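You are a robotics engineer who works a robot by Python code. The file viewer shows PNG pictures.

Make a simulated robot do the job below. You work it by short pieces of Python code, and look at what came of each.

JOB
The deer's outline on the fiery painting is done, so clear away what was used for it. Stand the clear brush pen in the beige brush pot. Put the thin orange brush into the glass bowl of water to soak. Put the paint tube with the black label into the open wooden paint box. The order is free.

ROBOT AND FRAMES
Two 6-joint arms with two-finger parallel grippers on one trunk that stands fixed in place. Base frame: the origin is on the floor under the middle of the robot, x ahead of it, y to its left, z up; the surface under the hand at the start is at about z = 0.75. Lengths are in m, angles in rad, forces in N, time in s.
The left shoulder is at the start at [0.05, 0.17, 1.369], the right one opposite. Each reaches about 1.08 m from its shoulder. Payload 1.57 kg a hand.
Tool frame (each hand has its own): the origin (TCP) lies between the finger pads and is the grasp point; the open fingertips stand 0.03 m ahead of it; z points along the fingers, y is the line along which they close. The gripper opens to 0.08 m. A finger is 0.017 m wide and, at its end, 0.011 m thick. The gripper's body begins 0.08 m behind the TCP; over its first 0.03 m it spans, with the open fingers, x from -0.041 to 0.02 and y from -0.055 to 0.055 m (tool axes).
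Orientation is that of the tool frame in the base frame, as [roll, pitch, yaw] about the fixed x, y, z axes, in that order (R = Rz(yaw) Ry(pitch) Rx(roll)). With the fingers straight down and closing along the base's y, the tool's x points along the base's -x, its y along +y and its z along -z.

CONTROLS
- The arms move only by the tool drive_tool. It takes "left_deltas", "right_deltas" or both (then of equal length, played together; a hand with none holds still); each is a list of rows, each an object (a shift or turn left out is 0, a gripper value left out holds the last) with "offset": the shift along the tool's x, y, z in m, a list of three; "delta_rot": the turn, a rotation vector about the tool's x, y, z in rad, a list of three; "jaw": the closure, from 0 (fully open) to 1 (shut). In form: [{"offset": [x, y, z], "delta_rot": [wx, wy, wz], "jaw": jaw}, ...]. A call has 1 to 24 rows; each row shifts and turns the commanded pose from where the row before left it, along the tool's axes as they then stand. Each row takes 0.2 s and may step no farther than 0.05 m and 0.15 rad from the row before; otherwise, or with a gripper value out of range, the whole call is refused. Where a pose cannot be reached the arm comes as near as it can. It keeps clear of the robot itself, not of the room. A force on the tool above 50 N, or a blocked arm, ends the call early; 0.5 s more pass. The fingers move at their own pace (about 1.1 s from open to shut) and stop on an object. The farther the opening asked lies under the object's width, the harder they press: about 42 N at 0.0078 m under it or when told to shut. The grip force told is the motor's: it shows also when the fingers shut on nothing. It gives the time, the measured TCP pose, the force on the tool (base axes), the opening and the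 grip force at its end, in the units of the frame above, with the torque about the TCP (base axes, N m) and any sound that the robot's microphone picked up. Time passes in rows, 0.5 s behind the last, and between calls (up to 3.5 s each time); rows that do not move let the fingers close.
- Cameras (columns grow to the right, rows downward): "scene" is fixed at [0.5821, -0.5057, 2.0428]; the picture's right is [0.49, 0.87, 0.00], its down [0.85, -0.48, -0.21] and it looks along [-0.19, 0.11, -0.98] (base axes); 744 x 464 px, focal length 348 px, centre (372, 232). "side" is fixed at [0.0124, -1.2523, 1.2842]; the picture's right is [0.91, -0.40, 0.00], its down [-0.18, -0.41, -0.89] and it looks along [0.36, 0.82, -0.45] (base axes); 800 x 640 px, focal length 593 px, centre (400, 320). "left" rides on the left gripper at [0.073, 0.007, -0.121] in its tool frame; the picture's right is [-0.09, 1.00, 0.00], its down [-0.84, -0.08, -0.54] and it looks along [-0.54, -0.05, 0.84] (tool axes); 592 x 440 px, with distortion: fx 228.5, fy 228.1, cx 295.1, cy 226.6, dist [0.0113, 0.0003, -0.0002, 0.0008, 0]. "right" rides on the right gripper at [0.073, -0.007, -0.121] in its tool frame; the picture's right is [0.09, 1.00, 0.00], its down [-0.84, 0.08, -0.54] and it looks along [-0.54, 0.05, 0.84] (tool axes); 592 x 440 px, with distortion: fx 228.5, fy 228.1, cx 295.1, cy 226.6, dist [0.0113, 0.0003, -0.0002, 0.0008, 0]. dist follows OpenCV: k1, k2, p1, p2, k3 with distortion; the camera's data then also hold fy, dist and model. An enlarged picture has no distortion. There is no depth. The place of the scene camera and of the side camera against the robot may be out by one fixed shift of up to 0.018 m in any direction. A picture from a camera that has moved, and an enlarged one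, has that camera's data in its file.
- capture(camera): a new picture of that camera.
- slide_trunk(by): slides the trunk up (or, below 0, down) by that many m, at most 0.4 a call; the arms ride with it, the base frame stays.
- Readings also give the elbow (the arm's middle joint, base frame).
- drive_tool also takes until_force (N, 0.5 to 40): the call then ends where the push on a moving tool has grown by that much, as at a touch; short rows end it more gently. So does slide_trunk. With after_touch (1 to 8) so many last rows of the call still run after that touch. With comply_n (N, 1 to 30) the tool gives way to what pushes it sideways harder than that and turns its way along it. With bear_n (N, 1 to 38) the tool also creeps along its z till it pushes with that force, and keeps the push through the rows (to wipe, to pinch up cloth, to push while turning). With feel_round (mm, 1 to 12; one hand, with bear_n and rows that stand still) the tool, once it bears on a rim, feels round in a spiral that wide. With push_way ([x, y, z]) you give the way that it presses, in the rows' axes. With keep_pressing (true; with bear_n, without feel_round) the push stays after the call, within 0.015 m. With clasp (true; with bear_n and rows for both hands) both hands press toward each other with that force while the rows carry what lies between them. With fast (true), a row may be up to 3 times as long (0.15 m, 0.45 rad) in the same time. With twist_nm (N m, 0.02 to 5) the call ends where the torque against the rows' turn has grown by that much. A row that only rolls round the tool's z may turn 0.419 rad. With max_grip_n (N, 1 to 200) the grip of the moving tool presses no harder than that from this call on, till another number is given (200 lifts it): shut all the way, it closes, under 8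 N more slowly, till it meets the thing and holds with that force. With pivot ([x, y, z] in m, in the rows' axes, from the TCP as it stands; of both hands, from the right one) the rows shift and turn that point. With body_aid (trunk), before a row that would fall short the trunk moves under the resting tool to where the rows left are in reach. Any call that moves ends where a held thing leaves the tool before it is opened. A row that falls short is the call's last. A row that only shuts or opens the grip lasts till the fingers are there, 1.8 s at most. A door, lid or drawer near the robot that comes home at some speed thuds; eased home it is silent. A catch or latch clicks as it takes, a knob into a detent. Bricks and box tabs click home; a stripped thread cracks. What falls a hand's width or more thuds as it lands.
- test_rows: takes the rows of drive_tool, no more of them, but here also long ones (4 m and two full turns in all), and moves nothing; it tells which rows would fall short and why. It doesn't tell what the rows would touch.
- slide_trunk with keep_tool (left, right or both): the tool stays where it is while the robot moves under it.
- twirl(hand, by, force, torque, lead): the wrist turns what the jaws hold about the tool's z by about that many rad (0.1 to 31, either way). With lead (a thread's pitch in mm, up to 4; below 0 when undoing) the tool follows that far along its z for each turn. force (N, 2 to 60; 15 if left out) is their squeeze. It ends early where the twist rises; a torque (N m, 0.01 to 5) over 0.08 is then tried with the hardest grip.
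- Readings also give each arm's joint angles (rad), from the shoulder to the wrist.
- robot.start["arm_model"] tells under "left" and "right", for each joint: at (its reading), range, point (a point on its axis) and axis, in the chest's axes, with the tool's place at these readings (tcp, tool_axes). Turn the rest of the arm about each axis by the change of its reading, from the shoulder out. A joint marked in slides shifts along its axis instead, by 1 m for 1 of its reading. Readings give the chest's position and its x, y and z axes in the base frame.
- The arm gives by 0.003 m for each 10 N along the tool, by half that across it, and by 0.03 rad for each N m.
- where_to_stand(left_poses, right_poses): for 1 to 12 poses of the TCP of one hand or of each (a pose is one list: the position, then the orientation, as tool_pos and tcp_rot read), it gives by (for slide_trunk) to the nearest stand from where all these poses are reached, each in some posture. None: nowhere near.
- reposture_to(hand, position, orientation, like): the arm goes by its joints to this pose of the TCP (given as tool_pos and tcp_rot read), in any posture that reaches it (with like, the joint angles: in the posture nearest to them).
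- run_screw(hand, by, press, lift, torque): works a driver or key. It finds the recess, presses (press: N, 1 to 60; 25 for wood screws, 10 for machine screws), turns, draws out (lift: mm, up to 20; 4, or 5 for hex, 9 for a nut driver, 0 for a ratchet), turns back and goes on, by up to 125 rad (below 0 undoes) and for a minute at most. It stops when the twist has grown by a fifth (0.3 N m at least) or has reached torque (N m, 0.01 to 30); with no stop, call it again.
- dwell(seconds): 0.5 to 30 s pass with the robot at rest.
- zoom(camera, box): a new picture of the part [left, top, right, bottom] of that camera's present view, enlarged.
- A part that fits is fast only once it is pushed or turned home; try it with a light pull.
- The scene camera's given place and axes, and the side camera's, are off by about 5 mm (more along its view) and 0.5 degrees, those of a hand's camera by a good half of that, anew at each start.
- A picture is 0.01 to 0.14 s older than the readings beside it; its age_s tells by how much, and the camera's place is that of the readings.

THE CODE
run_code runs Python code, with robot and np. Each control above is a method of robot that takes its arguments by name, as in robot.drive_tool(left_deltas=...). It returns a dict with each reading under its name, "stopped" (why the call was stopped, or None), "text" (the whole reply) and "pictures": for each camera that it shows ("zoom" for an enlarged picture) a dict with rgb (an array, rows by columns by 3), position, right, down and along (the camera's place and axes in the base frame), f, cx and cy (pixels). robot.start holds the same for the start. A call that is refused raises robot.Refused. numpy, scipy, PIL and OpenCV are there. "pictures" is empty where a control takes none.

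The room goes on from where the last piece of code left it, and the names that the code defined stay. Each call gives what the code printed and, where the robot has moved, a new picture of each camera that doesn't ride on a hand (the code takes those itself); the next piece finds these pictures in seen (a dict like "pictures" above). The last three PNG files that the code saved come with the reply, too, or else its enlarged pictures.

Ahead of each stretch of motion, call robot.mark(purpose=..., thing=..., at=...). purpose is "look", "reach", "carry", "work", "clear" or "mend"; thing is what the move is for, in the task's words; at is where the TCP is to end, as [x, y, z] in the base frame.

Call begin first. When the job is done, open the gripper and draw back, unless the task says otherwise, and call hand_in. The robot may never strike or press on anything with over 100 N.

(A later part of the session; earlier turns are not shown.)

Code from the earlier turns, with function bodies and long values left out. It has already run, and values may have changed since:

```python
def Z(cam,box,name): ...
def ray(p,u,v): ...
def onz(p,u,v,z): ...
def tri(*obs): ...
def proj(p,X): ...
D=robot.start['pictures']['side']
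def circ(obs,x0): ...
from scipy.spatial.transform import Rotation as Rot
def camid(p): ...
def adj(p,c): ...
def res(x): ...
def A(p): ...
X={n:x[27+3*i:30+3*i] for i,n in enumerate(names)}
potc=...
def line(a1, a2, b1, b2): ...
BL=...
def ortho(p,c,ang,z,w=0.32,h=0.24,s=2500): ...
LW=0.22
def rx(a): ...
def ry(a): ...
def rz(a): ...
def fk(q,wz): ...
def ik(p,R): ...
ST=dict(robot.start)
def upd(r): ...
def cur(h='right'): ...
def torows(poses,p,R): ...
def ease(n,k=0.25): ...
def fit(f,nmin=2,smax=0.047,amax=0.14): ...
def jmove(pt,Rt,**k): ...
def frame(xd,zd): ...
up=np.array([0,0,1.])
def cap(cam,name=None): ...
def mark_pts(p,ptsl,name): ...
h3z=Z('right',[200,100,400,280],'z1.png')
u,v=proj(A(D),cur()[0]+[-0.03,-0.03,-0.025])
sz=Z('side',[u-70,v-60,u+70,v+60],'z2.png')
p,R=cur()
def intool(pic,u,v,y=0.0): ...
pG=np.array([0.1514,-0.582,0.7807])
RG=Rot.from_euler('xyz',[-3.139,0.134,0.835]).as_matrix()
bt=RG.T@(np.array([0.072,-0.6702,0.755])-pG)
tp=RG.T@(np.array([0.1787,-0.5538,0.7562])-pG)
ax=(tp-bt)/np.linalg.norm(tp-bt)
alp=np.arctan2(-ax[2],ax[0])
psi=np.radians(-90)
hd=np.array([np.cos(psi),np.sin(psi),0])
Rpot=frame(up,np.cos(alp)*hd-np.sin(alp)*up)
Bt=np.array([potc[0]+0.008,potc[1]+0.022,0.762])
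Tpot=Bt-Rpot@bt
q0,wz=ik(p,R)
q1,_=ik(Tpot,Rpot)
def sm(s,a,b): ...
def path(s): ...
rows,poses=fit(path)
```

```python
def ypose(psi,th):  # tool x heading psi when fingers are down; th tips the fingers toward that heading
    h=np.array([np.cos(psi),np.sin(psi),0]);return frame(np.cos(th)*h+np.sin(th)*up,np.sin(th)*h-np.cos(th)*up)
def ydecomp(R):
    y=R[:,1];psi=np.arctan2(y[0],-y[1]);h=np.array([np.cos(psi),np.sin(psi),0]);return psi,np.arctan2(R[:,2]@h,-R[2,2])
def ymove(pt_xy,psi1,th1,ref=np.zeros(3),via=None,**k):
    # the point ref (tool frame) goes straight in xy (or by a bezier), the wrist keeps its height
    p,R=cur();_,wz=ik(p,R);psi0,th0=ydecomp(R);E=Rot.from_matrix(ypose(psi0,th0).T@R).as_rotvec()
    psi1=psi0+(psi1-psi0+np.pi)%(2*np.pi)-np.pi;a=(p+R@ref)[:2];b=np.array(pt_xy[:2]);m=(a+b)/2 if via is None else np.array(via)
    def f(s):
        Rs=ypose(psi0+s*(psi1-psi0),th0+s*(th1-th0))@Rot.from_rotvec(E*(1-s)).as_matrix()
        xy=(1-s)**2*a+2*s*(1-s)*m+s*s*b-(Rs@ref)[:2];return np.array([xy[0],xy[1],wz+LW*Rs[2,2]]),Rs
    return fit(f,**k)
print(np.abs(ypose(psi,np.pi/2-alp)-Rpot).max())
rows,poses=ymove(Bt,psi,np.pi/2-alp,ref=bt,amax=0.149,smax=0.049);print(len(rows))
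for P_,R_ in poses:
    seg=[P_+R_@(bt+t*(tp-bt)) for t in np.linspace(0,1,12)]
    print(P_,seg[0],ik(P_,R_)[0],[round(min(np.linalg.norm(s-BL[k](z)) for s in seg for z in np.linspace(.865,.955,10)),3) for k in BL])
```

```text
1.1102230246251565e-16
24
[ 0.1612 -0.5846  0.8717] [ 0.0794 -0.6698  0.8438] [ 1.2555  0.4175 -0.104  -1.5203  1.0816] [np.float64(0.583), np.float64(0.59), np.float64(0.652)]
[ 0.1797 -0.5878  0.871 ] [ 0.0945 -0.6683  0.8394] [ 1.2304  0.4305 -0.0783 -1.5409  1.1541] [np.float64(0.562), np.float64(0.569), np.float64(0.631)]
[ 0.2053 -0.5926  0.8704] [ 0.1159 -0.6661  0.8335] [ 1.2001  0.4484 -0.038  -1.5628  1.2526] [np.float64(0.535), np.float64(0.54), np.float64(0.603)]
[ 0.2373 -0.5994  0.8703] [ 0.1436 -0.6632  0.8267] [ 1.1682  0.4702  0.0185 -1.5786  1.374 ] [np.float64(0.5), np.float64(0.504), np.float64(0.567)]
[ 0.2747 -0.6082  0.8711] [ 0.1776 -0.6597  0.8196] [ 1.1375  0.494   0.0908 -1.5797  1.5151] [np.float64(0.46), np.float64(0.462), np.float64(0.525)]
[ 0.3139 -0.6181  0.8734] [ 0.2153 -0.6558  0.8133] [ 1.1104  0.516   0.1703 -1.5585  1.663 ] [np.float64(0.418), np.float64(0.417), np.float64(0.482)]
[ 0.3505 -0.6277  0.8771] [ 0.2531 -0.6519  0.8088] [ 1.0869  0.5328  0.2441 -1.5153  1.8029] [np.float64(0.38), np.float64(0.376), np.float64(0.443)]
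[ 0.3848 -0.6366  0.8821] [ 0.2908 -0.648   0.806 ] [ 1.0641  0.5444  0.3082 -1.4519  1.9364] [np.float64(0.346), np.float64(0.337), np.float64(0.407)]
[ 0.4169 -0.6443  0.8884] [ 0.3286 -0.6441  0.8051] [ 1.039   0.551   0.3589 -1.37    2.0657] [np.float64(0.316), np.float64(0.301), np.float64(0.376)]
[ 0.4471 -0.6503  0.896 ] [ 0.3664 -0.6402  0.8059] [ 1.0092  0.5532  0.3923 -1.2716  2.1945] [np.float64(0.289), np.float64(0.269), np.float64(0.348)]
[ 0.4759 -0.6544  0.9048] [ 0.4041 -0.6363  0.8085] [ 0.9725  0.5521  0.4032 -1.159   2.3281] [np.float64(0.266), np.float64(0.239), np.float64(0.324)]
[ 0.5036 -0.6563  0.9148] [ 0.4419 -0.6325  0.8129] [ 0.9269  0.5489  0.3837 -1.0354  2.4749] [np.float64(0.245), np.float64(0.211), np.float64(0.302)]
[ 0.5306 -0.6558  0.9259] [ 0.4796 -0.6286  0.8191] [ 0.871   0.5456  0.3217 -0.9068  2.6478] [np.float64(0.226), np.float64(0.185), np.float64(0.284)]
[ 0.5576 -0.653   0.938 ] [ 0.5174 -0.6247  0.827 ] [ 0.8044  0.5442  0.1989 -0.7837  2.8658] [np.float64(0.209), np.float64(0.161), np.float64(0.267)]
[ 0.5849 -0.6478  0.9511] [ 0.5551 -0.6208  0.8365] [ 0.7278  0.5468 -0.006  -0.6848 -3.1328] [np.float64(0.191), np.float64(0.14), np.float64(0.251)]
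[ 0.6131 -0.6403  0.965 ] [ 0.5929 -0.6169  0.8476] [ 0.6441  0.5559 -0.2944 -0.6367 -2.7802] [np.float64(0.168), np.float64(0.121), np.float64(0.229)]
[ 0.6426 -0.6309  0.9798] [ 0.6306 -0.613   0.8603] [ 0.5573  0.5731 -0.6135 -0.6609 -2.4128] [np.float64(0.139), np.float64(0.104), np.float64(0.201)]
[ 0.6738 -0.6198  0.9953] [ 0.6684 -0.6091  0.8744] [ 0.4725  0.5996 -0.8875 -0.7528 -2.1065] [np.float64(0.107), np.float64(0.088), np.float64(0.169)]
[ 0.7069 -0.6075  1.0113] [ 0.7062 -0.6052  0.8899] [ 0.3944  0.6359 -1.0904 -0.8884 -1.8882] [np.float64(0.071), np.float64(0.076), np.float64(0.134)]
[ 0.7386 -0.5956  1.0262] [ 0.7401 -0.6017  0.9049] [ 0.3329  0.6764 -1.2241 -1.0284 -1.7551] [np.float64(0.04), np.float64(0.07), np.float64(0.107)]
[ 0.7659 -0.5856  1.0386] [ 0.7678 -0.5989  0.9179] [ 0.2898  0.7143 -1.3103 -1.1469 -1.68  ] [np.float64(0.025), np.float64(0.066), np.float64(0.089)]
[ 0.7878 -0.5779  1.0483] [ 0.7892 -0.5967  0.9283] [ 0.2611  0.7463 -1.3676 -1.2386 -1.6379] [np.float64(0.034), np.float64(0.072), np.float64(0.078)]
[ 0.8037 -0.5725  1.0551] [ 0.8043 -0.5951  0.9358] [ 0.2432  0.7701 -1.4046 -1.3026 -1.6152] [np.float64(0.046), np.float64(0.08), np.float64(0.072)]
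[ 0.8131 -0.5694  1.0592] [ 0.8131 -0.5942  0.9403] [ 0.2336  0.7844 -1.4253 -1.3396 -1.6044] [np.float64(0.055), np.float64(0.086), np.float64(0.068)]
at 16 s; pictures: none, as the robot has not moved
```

```python
def jmove2(pt,Rt,ref=np.zeros(3),via=None,lead=1.0,**k):
    p,R=cur();q0,wz=ik(p,R);q1,_=ik(pt,Rt);a=(p+R@ref)[:2];b=(np.array(pt)+Rt@ref)[:2];m=(a+b)/2 if via is None else np.array(via)
    def f(s):
        Rs=fk(q0+s*(q1-q0),wz)[1];xy=(1-s)**2*a+2*s*(1-s)*m+s*s*b-(Rs@ref)[:2];return np.array([xy[0],xy[1],wz+LW*Rs[2,2]]),Rs
    return fit(f,**k)
rows,poses=jmove2(Tpot,Rpot,ref=bt,via=[0.5,-0.67],amax=0.149,smax=0.049);print(len(rows))
for P_,R_ in poses:
    seg=[P_+R_@(bt+t*(tp-bt)) for t in np.linspace(0,1,12)]
    print(P_,seg[0],ik(P_,R_)[0],[float(round(min(np.linalg.norm(s-BL[k](z)) for s in seg for z in np.linspace(.865,.955,10)),3)) for k in BL])
print(robot.test_rows(right_deltas=rows[:24])['text'])
print(robot.test_rows(right_deltas=torows(poses[1::2]+[poses[-1]],*cur()))['text'])
```

```text
33
[ 0.1547 -0.5805  0.8725] [ 0.0773 -0.6707  0.8479] [ 1.2546  0.4085 -0.1284 -1.5062  1.0264] [0.591, 0.599, 0.661]
[ 0.1615 -0.5769  0.873 ] [ 0.0878 -0.6707  0.8501] [ 1.2279  0.4066 -0.1454 -1.5063  1.0078] [0.586, 0.596, 0.657]
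[ 0.1704 -0.5724  0.8738] [ 0.1021 -0.6706  0.853 ] [ 1.1922  0.4044 -0.1685 -1.5071  0.9815] [0.58, 0.591, 0.651]
[ 0.1812 -0.5671  0.8749] [ 0.1201 -0.6704  0.8567] [ 1.1483  0.4024 -0.1978 -1.509   0.9467] [0.573, 0.585, 0.645]
[ 0.1936 -0.5614  0.8765] [ 0.1417 -0.6701  0.8611] [ 1.0972  0.4009 -0.2331 -1.5124  0.9021] [0.565, 0.579, 0.638]
[ 0.2073 -0.5558  0.8787] [ 0.167  -0.6696  0.866 ] [ 1.0404  0.4006 -0.2742 -1.5176  0.846 ] [0.557, 0.573, 0.63]
[ 0.2221 -0.5508  0.8817] [ 0.1957 -0.6688  0.8713] [ 0.9796  0.4019 -0.321  -1.5245  0.7764] [0.548, 0.56, 0.622]
[ 0.2373 -0.5473  0.8853] [ 0.226  -0.6679  0.8765] [ 0.92    0.4052 -0.3704 -1.5323  0.6962] [0.539, 0.534, 0.609]
[ 0.252  -0.5456  0.8894] [ 0.256  -0.6667  0.881 ] [ 0.8658  0.4101 -0.4194 -1.5397  0.61  ] [0.521, 0.504, 0.583]
[ 0.2667 -0.5457  0.894 ] [ 0.2857 -0.6653  0.8848] [ 0.8167  0.4168 -0.4682 -1.546   0.5183] [0.493, 0.474, 0.554]
[ 0.2818 -0.5475  0.899 ] [ 0.3151 -0.6637  0.888 ] [ 0.7723  0.425  -0.5167 -1.5508  0.4217] [0.464, 0.445, 0.524]
[ 0.2975 -0.5507  0.9045] [ 0.3441 -0.6619  0.8904] [ 0.7319  0.4347 -0.5652 -1.5537  0.3209] [0.435, 0.416, 0.496]
[ 0.3141 -0.5552  0.9104] [ 0.3729 -0.6599  0.8922] [ 0.6951  0.4459 -0.6135 -1.5544  0.2167] [0.407, 0.387, 0.467]
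[ 0.332  -0.5607  0.9167] [ 0.4013 -0.6577  0.8934] [ 0.6611  0.4586 -0.6618 -1.553   0.11  ] [0.378, 0.359, 0.439]
[ 0.3514 -0.5669  0.9234] [ 0.4294 -0.6552  0.894 ] [ 0.6296  0.4726 -0.71   -1.5494  0.0014] [0.351, 0.332, 0.41]
[ 0.3724 -0.5736  0.9305] [ 0.4572 -0.6526  0.8943] [ 0.5998  0.488  -0.7581 -1.5438 -0.1084] [0.323, 0.305, 0.383]
[ 0.3951 -0.5805  0.938 ] [ 0.4846 -0.6498  0.8942] [ 0.5714  0.5047 -0.8062 -1.5364 -0.2188] [0.296, 0.278, 0.355]
[ 0.4196 -0.5871  0.9458] [ 0.5118 -0.6468  0.894 ] [ 0.5438  0.5225 -0.8541 -1.5273 -0.3294] [0.269, 0.253, 0.328]
[ 0.4459 -0.5933  0.954 ] [ 0.5386 -0.6435  0.8937] [ 0.5169  0.5415 -0.9019 -1.5169 -0.4398] [0.242, 0.228, 0.301]
[ 0.474  -0.5987  0.9625] [ 0.5651 -0.6401  0.8937] [ 0.4903  0.5615 -0.9496 -1.5052 -0.5498] [0.216, 0.204, 0.274]
[ 0.5038 -0.603   0.9712] [ 0.5913 -0.6364  0.894 ] [ 0.4639  0.5823 -0.9972 -1.4924 -0.6591] [0.19, 0.18, 0.248]
[ 0.5351 -0.606   0.9802] [ 0.6172 -0.6326  0.8948] [ 0.4375  0.6039 -1.0447 -1.4788 -0.7676] [0.164, 0.157, 0.222]
[ 0.5677 -0.6076  0.9895] [ 0.6427 -0.6285  0.8963] [ 0.4112  0.6261 -1.0921 -1.4643 -0.8753] [0.139, 0.134, 0.197]
[ 0.6014 -0.6074  0.9989] [ 0.6679 -0.6242  0.8987] [ 0.3849  0.6486 -1.1395 -1.4491 -0.9821] [0.114, 0.113, 0.173]
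[ 0.6361 -0.6056  1.0086] [ 0.6929 -0.6198  0.9022] [ 0.3588  0.6715 -1.1869 -1.4331 -1.088 ] [0.089, 0.092, 0.149]
[ 0.6713 -0.6019  1.0184] [ 0.7175 -0.6151  0.9069] [ 0.3328  0.6944 -1.2342 -1.4163 -1.193 ] [0.066, 0.075, 0.127]
[ 0.7046 -0.5968  1.0278] [ 0.7402 -0.6105  0.9125] [ 0.3088  0.7159 -1.2787 -1.3998 -1.2905] [0.046, 0.064, 0.108]
[ 0.7336 -0.591   1.036 ] [ 0.7599 -0.6064  0.9185] [ 0.2883  0.7344 -1.3174 -1.3848 -1.3747] [0.034, 0.061, 0.095]
[ 0.7583 -0.5852  1.0431] [ 0.7764 -0.6027  0.9243] [ 0.2711  0.7501 -1.3504 -1.3715 -1.4459] [0.032, 0.064, 0.085]
[ 0.7785 -0.5799  1.049 ] [ 0.7899 -0.5997  0.9297] [ 0.2571  0.7628 -1.3778 -1.3601 -1.5042] [0.037, 0.07, 0.078]
[ 0.7943 -0.5753  1.0536] [ 0.8005 -0.5972  0.9343] [ 0.2463  0.7727 -1.3994 -1.3509 -1.5499] [0.044, 0.077, 0.073]
[ 0.8059 -0.5717  1.057 ] [ 0.8082 -0.5954  0.9379] [ 0.2385  0.7799 -1.4152 -1.344  -1.5833] [0.051, 0.082, 0.07]
[ 0.8131 -0.5694  1.0592] [ 0.8131 -0.5942  0.9403] [ 0.2336  0.7844 -1.4253 -1.3396 -1.6044] [0.055, 0.086, 0.068]
right hand would fall short: row 3, 9, 13, 15, 16, 17, 18, 19, 20, 21, 22, 23, 24 (row 3: joint 2, 3 at its end (1 is at the shoulder); short by 0.01 m and 0.07 rad; another posture of the arm reaches the last pose; with body_aid the robot looks for a place from which the rows are in reach)
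right hand would fall short: row 2, 3, 4 (row 2: joint 2, 3 at its end (1 is at the shoulder); short by 0.022 m and 0.157 rad; another posture of the arm reaches the last pose; with body_aid the robot looks for a place from which the rows are in reach)
at 16 s; pictures: scene, side
```

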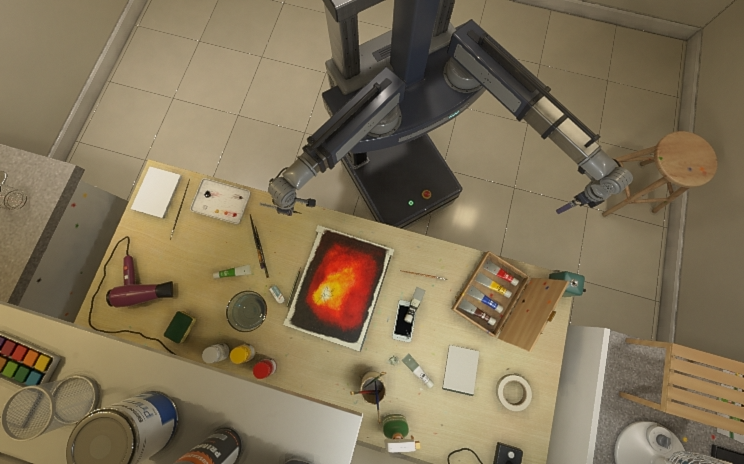

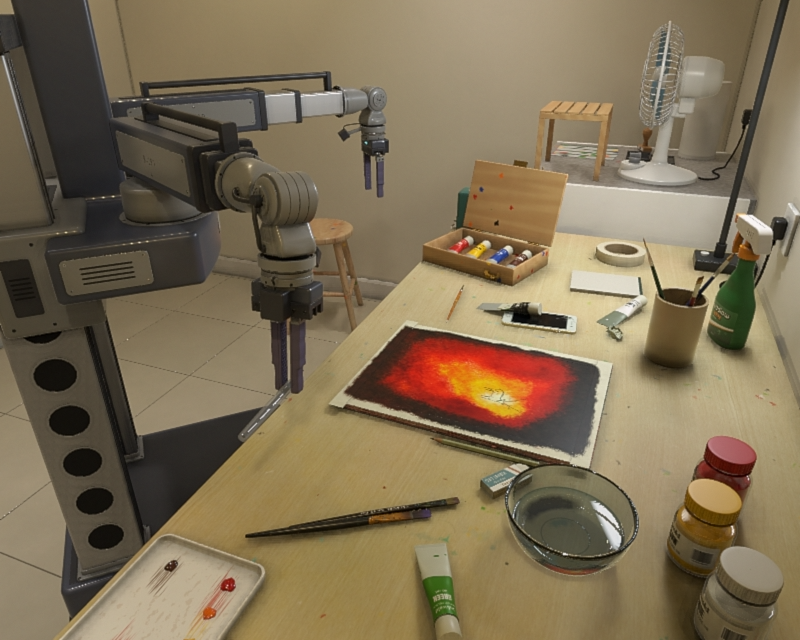

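```python
rows,poses=jmove2(Tpot,Rpot,ref=bt,via=[0.42,-0.72],amax=0.149,smax=0.049);print(len(rows),[round(float(ik(*x)[0][1]),3) for x in poses])
print(robot.test_rows(right_deltas=rows[:24])['text'])
print(robot.test_rows(right_deltas=torows(poses[1::2]+[poses[-1]],*cur()))['text'])
for dz in (-0.004,-0.002,0,0.002,0.004):
    ps=[(P_+[0,0,dz*(i+1)/len(poses)],R_) for i,(P_,R_) in enumerate(poses)]
    print(dz,robot.test_rows(right_deltas=torows(ps[1::2]+[ps[-1]],*cur()))['text'][:230])
```

```text
33 [0.409, 0.407, 0.406, 0.404, 0.402, 0.402, 0.402, 0.404, 0.407, 0.411, 0.417, 0.425, 0.434, 0.445, 0.457, 0.471, 0.486, 0.503, 0.521, 0.541, 0.562, 0.583, 0.606, 0.63, 0.655, 0.68, 0.704, 0.725, 0.743, 0.758, 0.77, 0.779, 0.784]
right hand would fall short: row 4, 10, 12, 14, 15, 16, 17, 18, 19, 20, 21, 22, 23, 24 (row 4: joint 2, 3 at its end (1 is at the shoulder); short by 0.009 m and 0.087 rad; another posture of the arm reaches the last pose; with body_aid the robot looks for a place from which the rows are in reach)
right hand would fall short: row 2, 3, 4 (row 2: joint 2, 3 at its end (1 is at the shoulder); short by 0.011 m and 0.105 rad; another posture of the arm reaches the last pose; with body_aid the robot looks for a place from which the rows are in reach)
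-0.004 right hand would fall short: row 2, 3, 4, 13, 15, 16, 17 (row 2: joint 2, 3 at its end (1 is at the shoulder); short by 0.011 m and 0.105 rad; no clear posture reaches the last pose from here; with body_aid the robot looks for a p
-0.002 right hand would fall short: row 2, 3, 4 (row 2: joint 2, 3 at its end (1 is at the shoulder); short by 0.011 m and 0.105 rad; no clear posture reaches the last pose from here; with body_aid the robot looks for a place from which 
0 right hand would fall short: row 2, 3, 4 (row 2: joint 2, 3 at its end (1 is at the shoulder); short by 0.011 m and 0.105 rad; another posture of the arm reaches the last pose; with body_aid the robot looks for a place from which 
0.002 right hand would fall short: row 2, 3, 4 (row 2: joint 2, 3 at its end (1 is at the shoulder); short by 0.011 m and 0.105 rad; another posture of the arm reaches the last pose; with body_aid the robot looks for a place from which 
0.004 right hand would fall short: row 2, 3, 4 (row 2: joint 2, 3 at its end (1 is at the shoulder); short by 0.011 m and 0.105 rad; no clear posture reaches the last pose from here; it does with the tool turned by [0.0, -0.035, 0.262]
at 16 s; pictures: scene, side
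```

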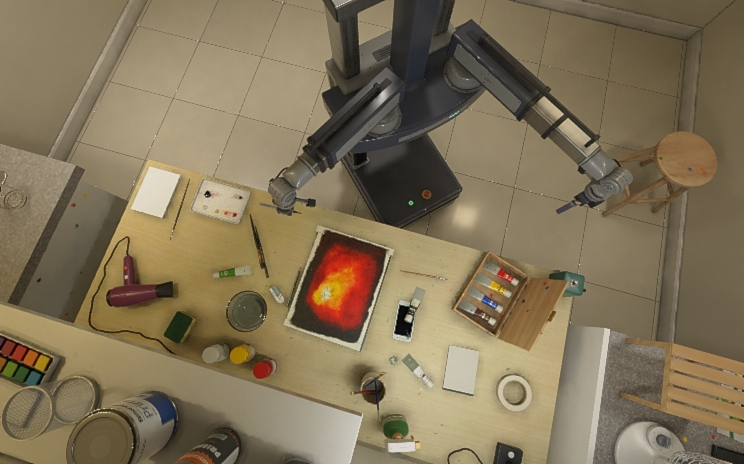

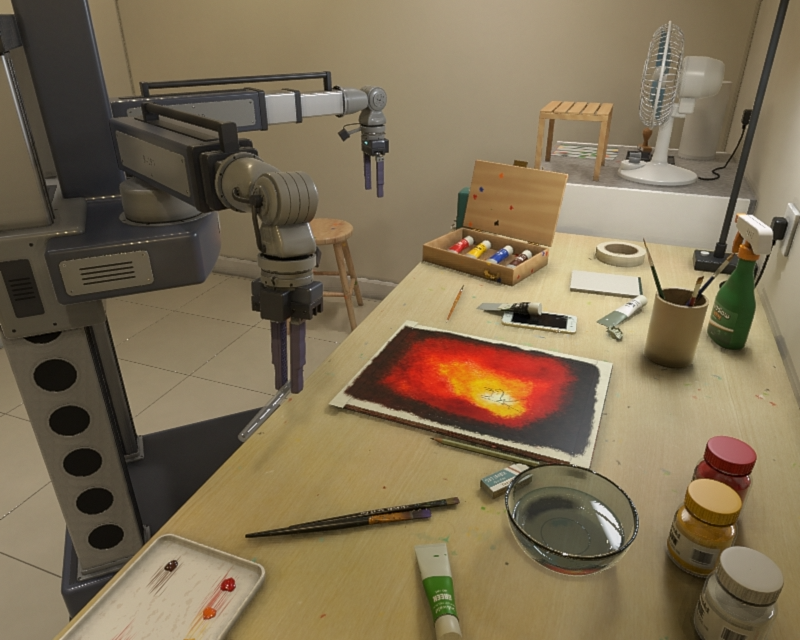

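```python
def ok(rows): 
    t=robot.test_rows(right_deltas=rows)['text'];return t
p,R=cur()
for dz in (-0.008,-0.005,-0.003,-0.002,-0.001,0.001,0.002,0.003,0.005,0.008):
    print(dz,ok(torows([(p+[0.01,-0.02,dz],R)],p,R))[:150])
rows,poses=jmove(Tpot,Rpot,amax=0.149,smax=0.049)
print(ok(rows[:24]))
print(ok(torows(poses[1::2]+[poses[-1]],p,R)))
```

```text
-0.008 right hand would fall short: row 1 (row 1: joint 2, 3 at its end (1 is at the shoulder); short by 0.02 m and 0.0 rad; no clear posture reaches the las
-0.005 right hand would fall short: row 1 (row 1: joint 3 at its end (1 is at the shoulder); short by 0.012 m and 0.0 rad; no clear posture reaches the last 
-0.003 right hand would fall short: row 1 (row 1: joint 3 at its end (1 is at the shoulder); short by 0.012 m and 0.0 rad; no clear posture reaches the last 
-0.002 every row is in reach
-0.001 every row is in reach
0.001 every row is in reach
0.002 every row is in reach
0.003 right hand would fall short: row 1 (row 1: joint 3 at its end (1 is at the shoulder); short by 0.012 m and 0.0 rad; no clear posture reaches the last 
0.005 right hand would fall short: row 1 (row 1: joint 2, 3 at its end (1 is at the shoulder); short by 0.018 m and 0.0 rad; no clear posture reaches the la
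0.008 right hand would fall short: row 1 (row 1: joint 2, 3 at its end (1 is at the shoulder); short by 0.021 m and 0.0 rad; no clear posture reaches the la
every row is in reach
every row is in reach
at 16 s; pictures: scene, side
```

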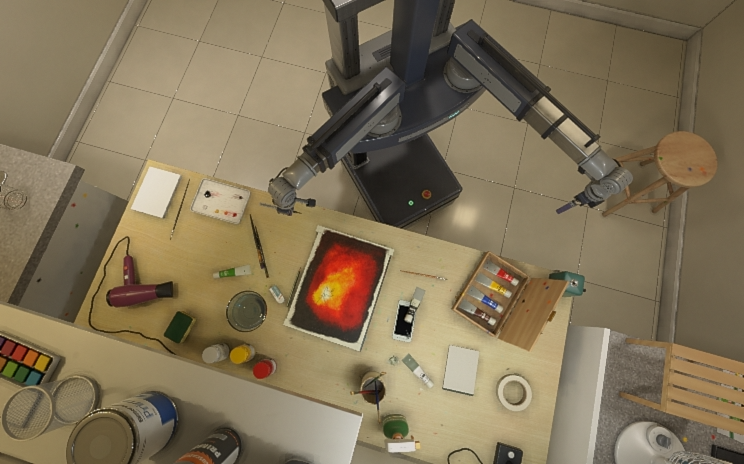

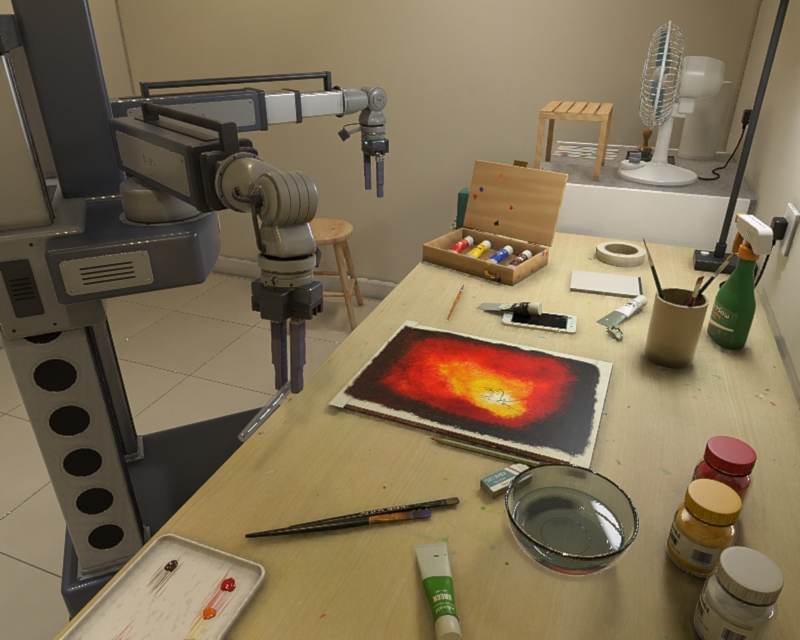

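```python
def jmove(pt,Rt,lead=(1,1,1,1,1),**k):
    q0,wz=ik(*cur());q1,_=ik(pt,Rt);ld=np.array(lead,float)
    return fit(lambda s:fk(q0+(s+(ld-1)*s*(1-s))*(q1-q0),wz),**k)
for ld in (1.3,1.45,1.6):
    rows,poses=jmove(Tpot,Rpot,lead=(ld,1,1,1,1),amax=0.149,smax=0.049);mn=[]
    for P_,R_ in poses:
        seg=[P_+R_@(bt+t*(tp-bt)) for t in np.linspace(0,1,12)]
        mn.append([min(np.linalg.norm(s-BL[k](z)) for s in seg for z in np.linspace(.865,.955,10)) for k in BL])
    print(ld,len(rows),np.min(mn,0),ok(rows[:24])[:200],ok(torows(poses[1::2]+[poses[-1]],p,R))[:200])
```

```text
1.3 35 [0.0426 0.0348 0.0677] every row is in reach every row is in reach
1.45 35 [0.0363 0.0408 0.0678] every row is in reach every row is in reach
1.6 36 [0.0276 0.0489 0.0678] every row is in reach every row is in reach
at 16 s; pictures: scene, side
```

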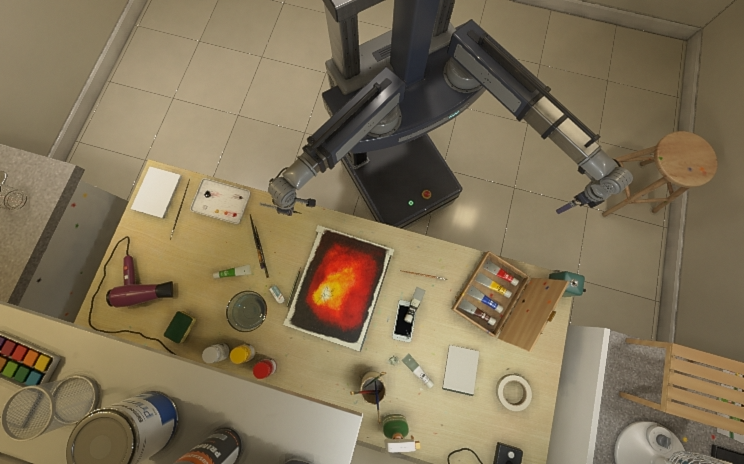

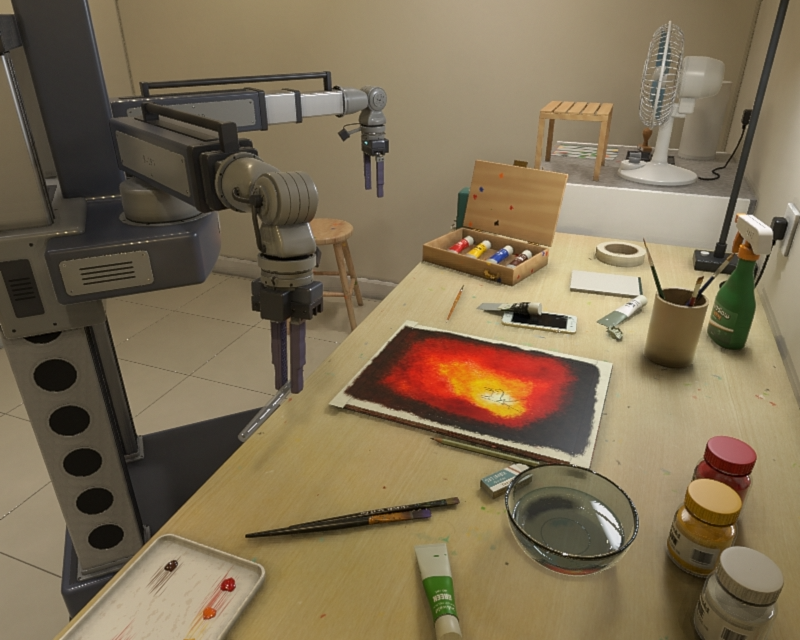

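```python
rows,poses=jmove(Tpot,Rpot,lead=(1.38,1,1,1,1),amax=0.149,smax=0.049)
assert ok(rows[:24])=='every row is in reach'
r=upd(robot.drive_tool(right_deltas=rows[:24]));print(poses[23][0])
t=ok(rows[24:]);print(t)
if r['stopped'] is None and t=='every row is in reach':
    upd(robot.drive_tool(right_deltas=rows[24:]))
p,R=cur();print(p+R@bt,R@ax)
s1=Z('scene',[335,350,425,420],'z1.png');s2=Z('side',[590,130,790,330],'z2.png');h4=Z('right',[190,130,400,330],'z3.png')
```

```text
stopped None {'t': 21.4, 'left_tool_pos': [0.6141, 0.2907, 0.8682], 'left_wrist_force': [0.5, -0.6, -0.3], 'right_tool_pos': [0.6258, -0.648, 0.9851], 'right_tcp_rot': [-2.221, -0.675, -2.929], 'right_wrist_force': [-0.2, 0.4, -0.5], 'right_wrist_torque': [0.03, -0.03, -0.02], 'right_finger_gap': 0.0111, 'right_gripper_force': 19.4, 'right_joint angles': [0.436, 0.0, 0.143, 0.14, -1.072, -1.389, -0.887], 'right_elbow': [0.5783, -0.4139, 1.0898], "right joints allow a turn about the tool's z of": [3.84, -2.094], 'chest position': [0.0001, -0.0008, 1.0882]}
[ 0.6235 -0.6487  0.986 ]
every row is in reach
stopped None {'t': 24.0, 'left_tool_pos': [0.6124, 0.2906, 0.8696], 'left_wrist_force': [-0.1, -0.7, -1.2], 'right_tool_pos': [0.8149, -0.5682, 1.0573], 'right_tcp_rot': [3.118, -1.429, -1.552], 'right_wrist_force': [-0.5, 0.8, -0.1], 'right_wrist_torque': [0.01, 0.01, -0.02], 'right_finger_gap': 0.0111, 'right_gripper_force': 19.1, 'right_joint angles': [0.232, 0.0, 0.194, 0.192, -1.426, -1.344, -1.606], 'right_elbow': [0.7177, -0.328, 1.0946], "right joints allow a turn about the tool's z of": [4.538, -1.396], 'chest position': [0.0004, -0.0007, 1.0882]}
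[ 0.8144 -0.593   0.9384] [ 0.0033 -0.0002  1.    ]
z1.png (464, 744, 3) {'position': array([ 0.5821, -0.5057,  2.0428]), 'right': array([0.491 , 0.8712, 0.    ]), 'down': array([ 0.851 , -0.4796, -0.214 ]), 'along': array([-0.1865,  0.1051, -0.9768]), 'f': 2307.8, 'cx': 319.0, 'cy': -782.2, 'age_s': 0.101}
z2.png (640, 800, 3) {'position': array([ 0.0124, -1.2523,  1.2842]), 'right': array([ 0.9147, -0.4042,  0.    ]), 'down': array([-0.1823, -0.4125, -0.8925]), 'along': array([ 0.3608,  0.8163, -0.451 ]), 'f': 1898.3, 'cx': -480.0, 'cy': 608.0, 'age_s': 0.082}
z3.png (444, 592, 3) {'position': array([ 0.8223, -0.4579,  1.1449]), 'right': array([-0.9956, -0.0102,  0.0936]), 'down': array([-0.0773,  0.6553, -0.7514]), 'along': array([-0.0536, -0.7552, -0.6533]), 'f': 507.7, 'cx': 296.4, 'cy': 214.3, 'age_s': 0.05}
at 24 s; pictures: scene, side, z1.png, z2.png, z3.png
```

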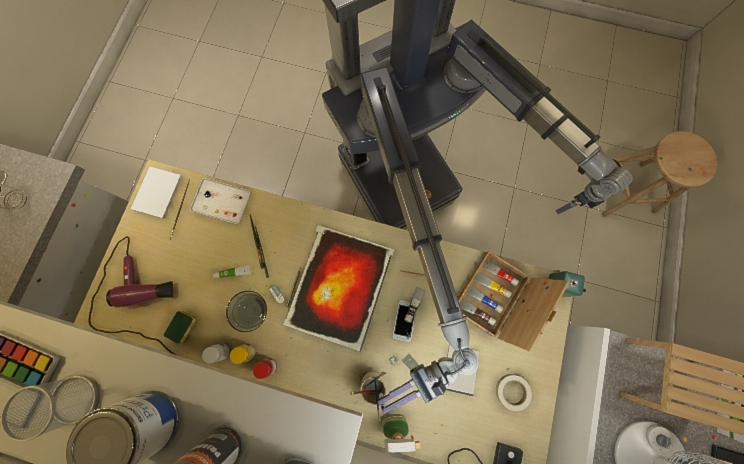

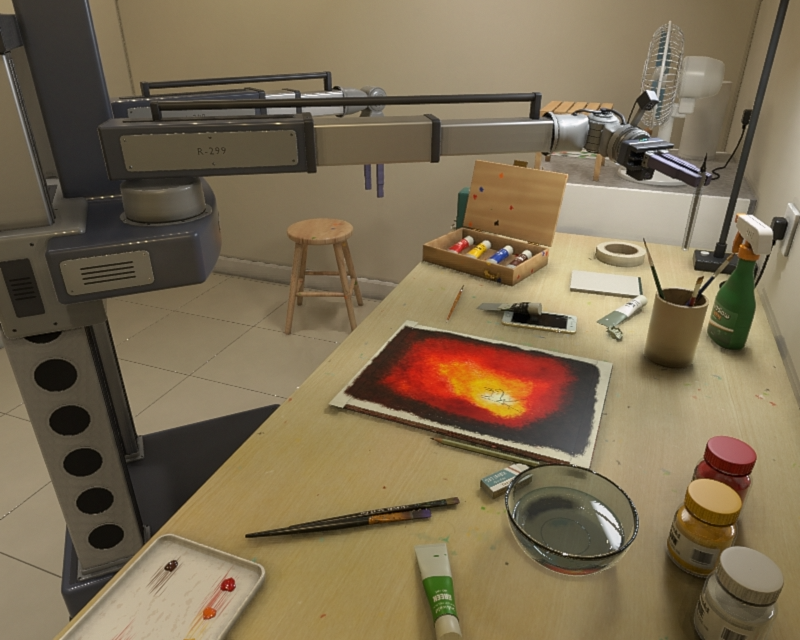

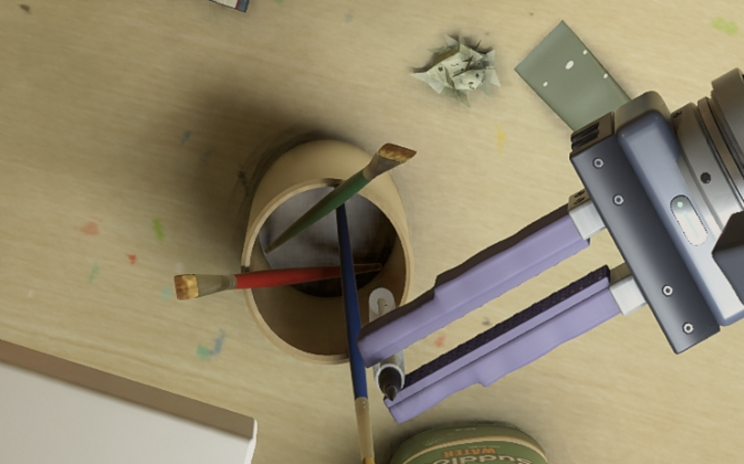

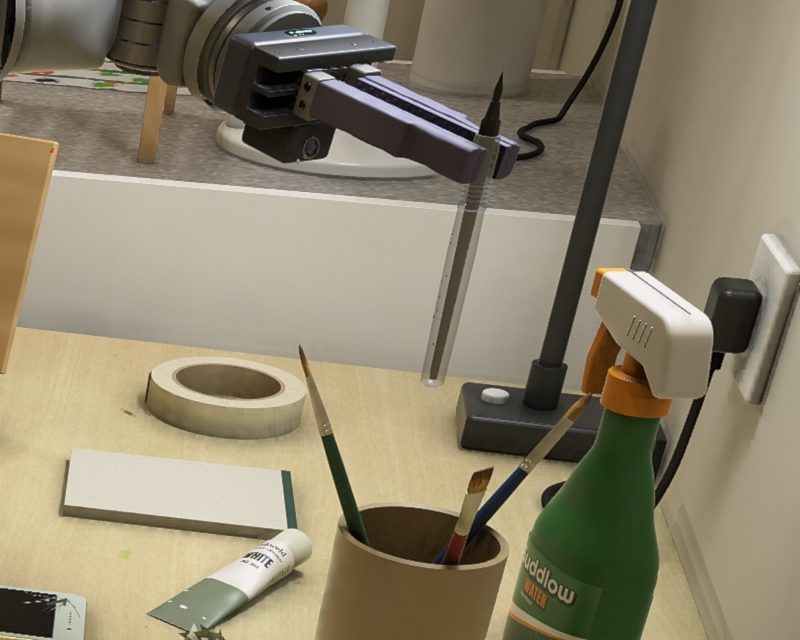

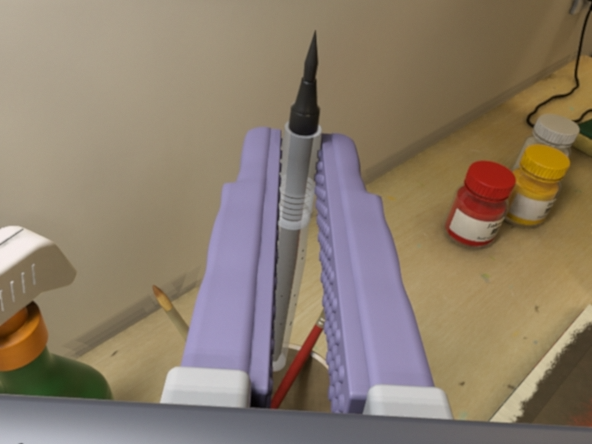

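```python
B=tri((A(s1),382,292),(A(s2),432,386));T_=tri((A(s1),392,400),(A(s2),502,72));print(B,T_,B[0][:2]-potc[:2],T_[0][:2]-potc[:2])
B2=tri((A(s1),382,300),(A(s2),433,378));print(B2,B2[0][:2]-potc[:2])
print(p+R@bt,p+R@tp)
for z in (0.758,0.80,0.84,0.865): print(z,{k:round(float(np.linalg.norm(BL[k](z)[:2]-B2[0][:2])),4) for k in BL})
```

```text
(array([ 0.8119, -0.5937,  0.9373]), [0.0022, 0.0022]) (array([ 0.8122, -0.5948,  1.095 ]), [0.0004, 0.0004]) [0.0068 0.0225] [0.0071 0.0214]
(array([ 0.8129, -0.594 ,  0.9416]), [0.0009, 0.0009]) [0.0078 0.0222]
[ 0.8144 -0.593   0.9384] [ 0.8149 -0.593   1.0963]
0.758 {'green': 0.0597, 'red': 0.0256, 'blue': 0.0354}
0.8 {'green': 0.0422, 'red': 0.0273, 'blue': 0.0162}
0.84 {'green': 0.0327, 'red': 0.0443, 'blue': 0.0226}
0.865 {'green': 0.0335, 'red': 0.0572, 'blue': 0.0354}
at 24 s; pictures: none, as the robot has not moved
```

```python
upd(robot.slide_trunk(by=float(0.8795-cur()[0][2]),until_force=3))
p,R=cur();print(p+R@bt)
s1=Z('scene',[335,350,425,420],'z1.png');s2=Z('side',[610,230,750,370],'z2.png');h4=Z('right',[190,130,400,330],'z3.png')
```

```text
stopped None {'t': 35.6, 'left_tool_pos': [0.6136, 0.2907, 0.6902], 'left_wrist_force': [0.1, 0.7, 0.2], 'right_tool_pos': [0.8139, -0.5679, 0.8801], 'right_tcp_rot': [3.129, -1.431, -1.562], 'right_wrist_force': [-0.9, -0.3, 0.1], 'right_wrist_torque': [-0.03, 0.02, 0.02], 'right_finger_gap': 0.0111, 'right_gripper_force': 19.8, 'right_joint angles': [0.23, 0.0, 0.194, 0.192, -1.428, -1.346, -1.604], 'right_elbow': [0.7166, -0.3249, 0.9125], 'chest position': [0.0013, 0.0002, 0.9105]}
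[ 0.8136 -0.5929  0.7613]
z1.png (464, 744, 3) {'position': array([ 0.5821, -0.5057,  2.0428]), 'right': array([0.491 , 0.8712, 0.    ]), 'down': array([ 0.851 , -0.4796, -0.214 ]), 'along': array([-0.1865,  0.1051, -0.9768]), 'f': 2307.8, 'cx': 319.0, 'cy': -782.2, 'age_s': 0.07}
z2.png (640, 800, 3) {'position': array([ 0.0124, -1.2523,  1.2842]), 'right': array([ 0.9147, -0.4042,  0.    ]), 'down': array([-0.1823, -0.4125, -0.8925]), 'along': array([ 0.3608,  0.8163, -0.451 ]), 'f': 2711.8, 'cx': -880.0, 'cy': 411.4, 'age_s': 0.051}
z3.png (444, 592, 3) {'position': array([ 0.8224, -0.4582,  0.9672]), 'right': array([-0.9955, -0.0106,  0.0938]), 'down': array([-0.0778,  0.6537, -0.7527]), 'along': array([-0.0533, -0.7566, -0.6517]), 'f': 507.7, 'cx': 296.4, 'cy': 214.3, 'age_s': 0.019}
at 36 s; pictures: scene, side, z1.png, z2.png, z3.png
```

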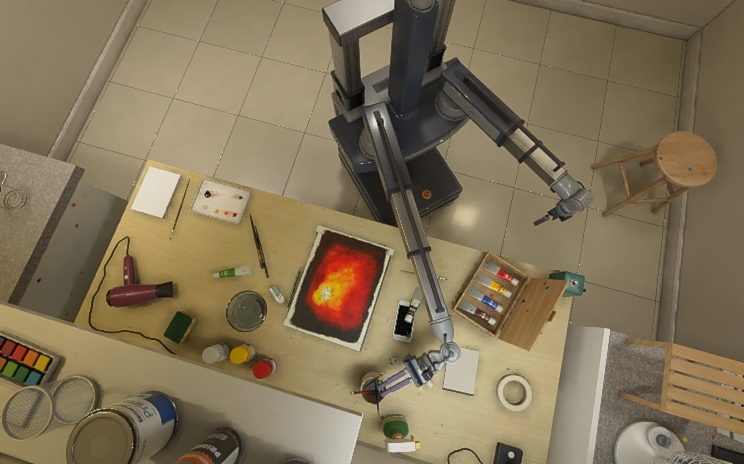

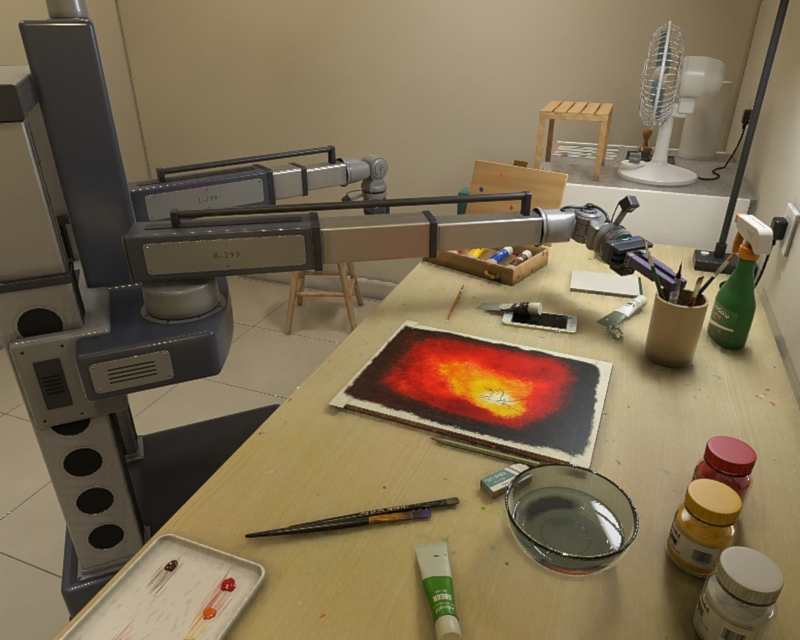

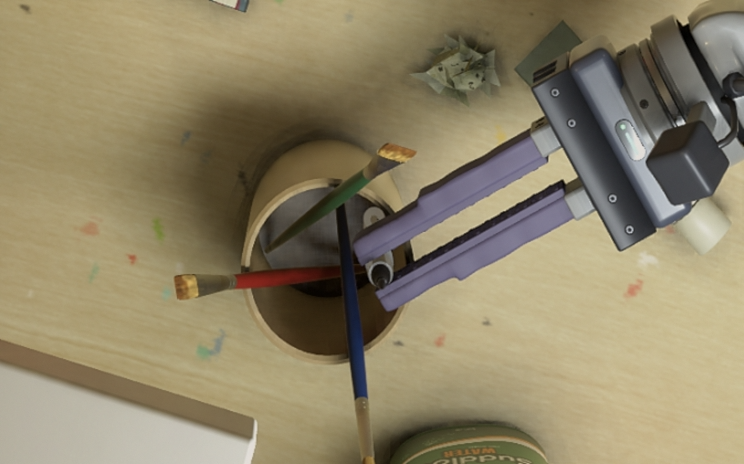

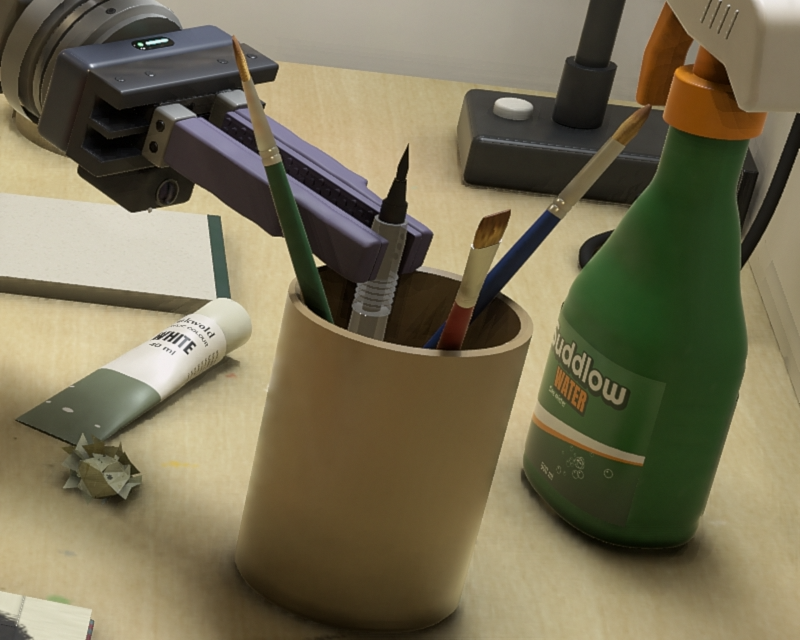

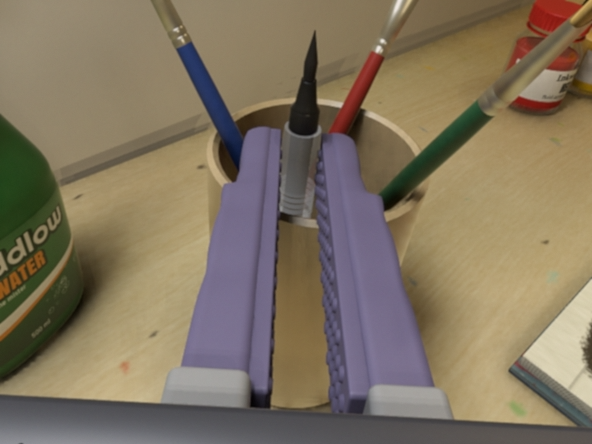

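```python
robot.mark(purpose='clear',thing='clear brush pen',at=[0.814,-0.568,1.045])
upd(robot.drive_tool(right_deltas=[{'jaw':0.74}]))
h4=Z('right',[190,130,400,330],'z3.png')
upd(robot.slide_trunk(by=0.165))
s1=Z('scene',[335,350,425,420],'z1.png');s2=Z('side',[610,230,750,370],'z2.png')
```

```text
stopped None {'t': 37.0, 'left_tool_pos': [0.6135, 0.2907, 0.6902], 'left_wrist_force': [-0.6, 0.1, -0.3], 'right_tool_pos': [0.8136, -0.5681, 0.8802], 'right_tcp_rot': [3.123, -1.43, -1.557], 'right_wrist_force': [0.3, -0.3, -0.5], 'right_mean force': [0.32, 0.05, -0.18], 'right_wrist_torque': [0.01, 0.02, 0.0], 'right_finger_gap': 0.021, 'right_gripper_force': 0.0, 'right_joint angles': [0.232, 0.0, 0.194, 0.192, -1.428, -1.346, -1.606], 'right_elbow': [0.7161, -0.3302, 0.9138], "right joints allow a turn about the tool's z of": [4.538, -1.396], 'chest position': [0.0013, 0.0002, 0.9105]}
z3.png (444, 592, 3) {'position': array([ 0.8221, -0.4584,  0.9672]), 'right': array([-0.9955, -0.0106,  0.0945]), 'down': array([-0.0784,  0.6536, -0.7528]), 'along': array([-0.0537, -0.7568, -0.6515]), 'f': 507.7, 'cx': 296.4, 'cy': 214.3, 'age_s': 0.048}
stopped None {'t': 39.5, 'left_tool_pos': [0.6136, 0.2915, 0.8566], 'left_wrist_force': [0.0, 0.3, -0.2], 'right_tool_pos': [0.8145, -0.5678, 1.0447], 'right_tcp_rot': [3.123, -1.43, -1.554], 'right_wrist_force': [0.6, 0.1, -0.1], 'right_wrist_torque': [-0.01, 0.0, 0.02], 'right_finger_gap': 0.021, 'right_gripper_force': 0.1, 'right_joint angles': [0.232, 0.0, 0.194, 0.192, -1.426, -1.344, -1.606], 'right_elbow': [0.7214, -0.3293, 1.0769], 'chest position': [0.0024, 0.0012, 1.076]}
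z1.png (464, 744, 3) {'position': array([ 0.5821, -0.5057,  2.0428]), 'right': array([0.491 , 0.8712, 0.    ]), 'down': array([ 0.851 , -0.4796, -0.214 ]), 'along': array([-0.1865,  0.1051, -0.9768]), 'f': 2307.8, 'cx': 319.0, 'cy': -782.2, 'age_s': 0.09}
z2.png (640, 800, 3) {'position': array([ 0.0124, -1.2523,  1.2842]), 'right': array([ 0.9147, -0.4042,  0.    ]), 'down': array([-0.1823, -0.4125, -0.8925]), 'along': array([ 0.3608,  0.8163, -0.451 ]), 'f': 2711.8, 'cx': -880.0, 'cy': 411.4, 'age_s': 0.071}
at 40 s; pictures: scene, side, z3.png, z1.png, z2.png
```

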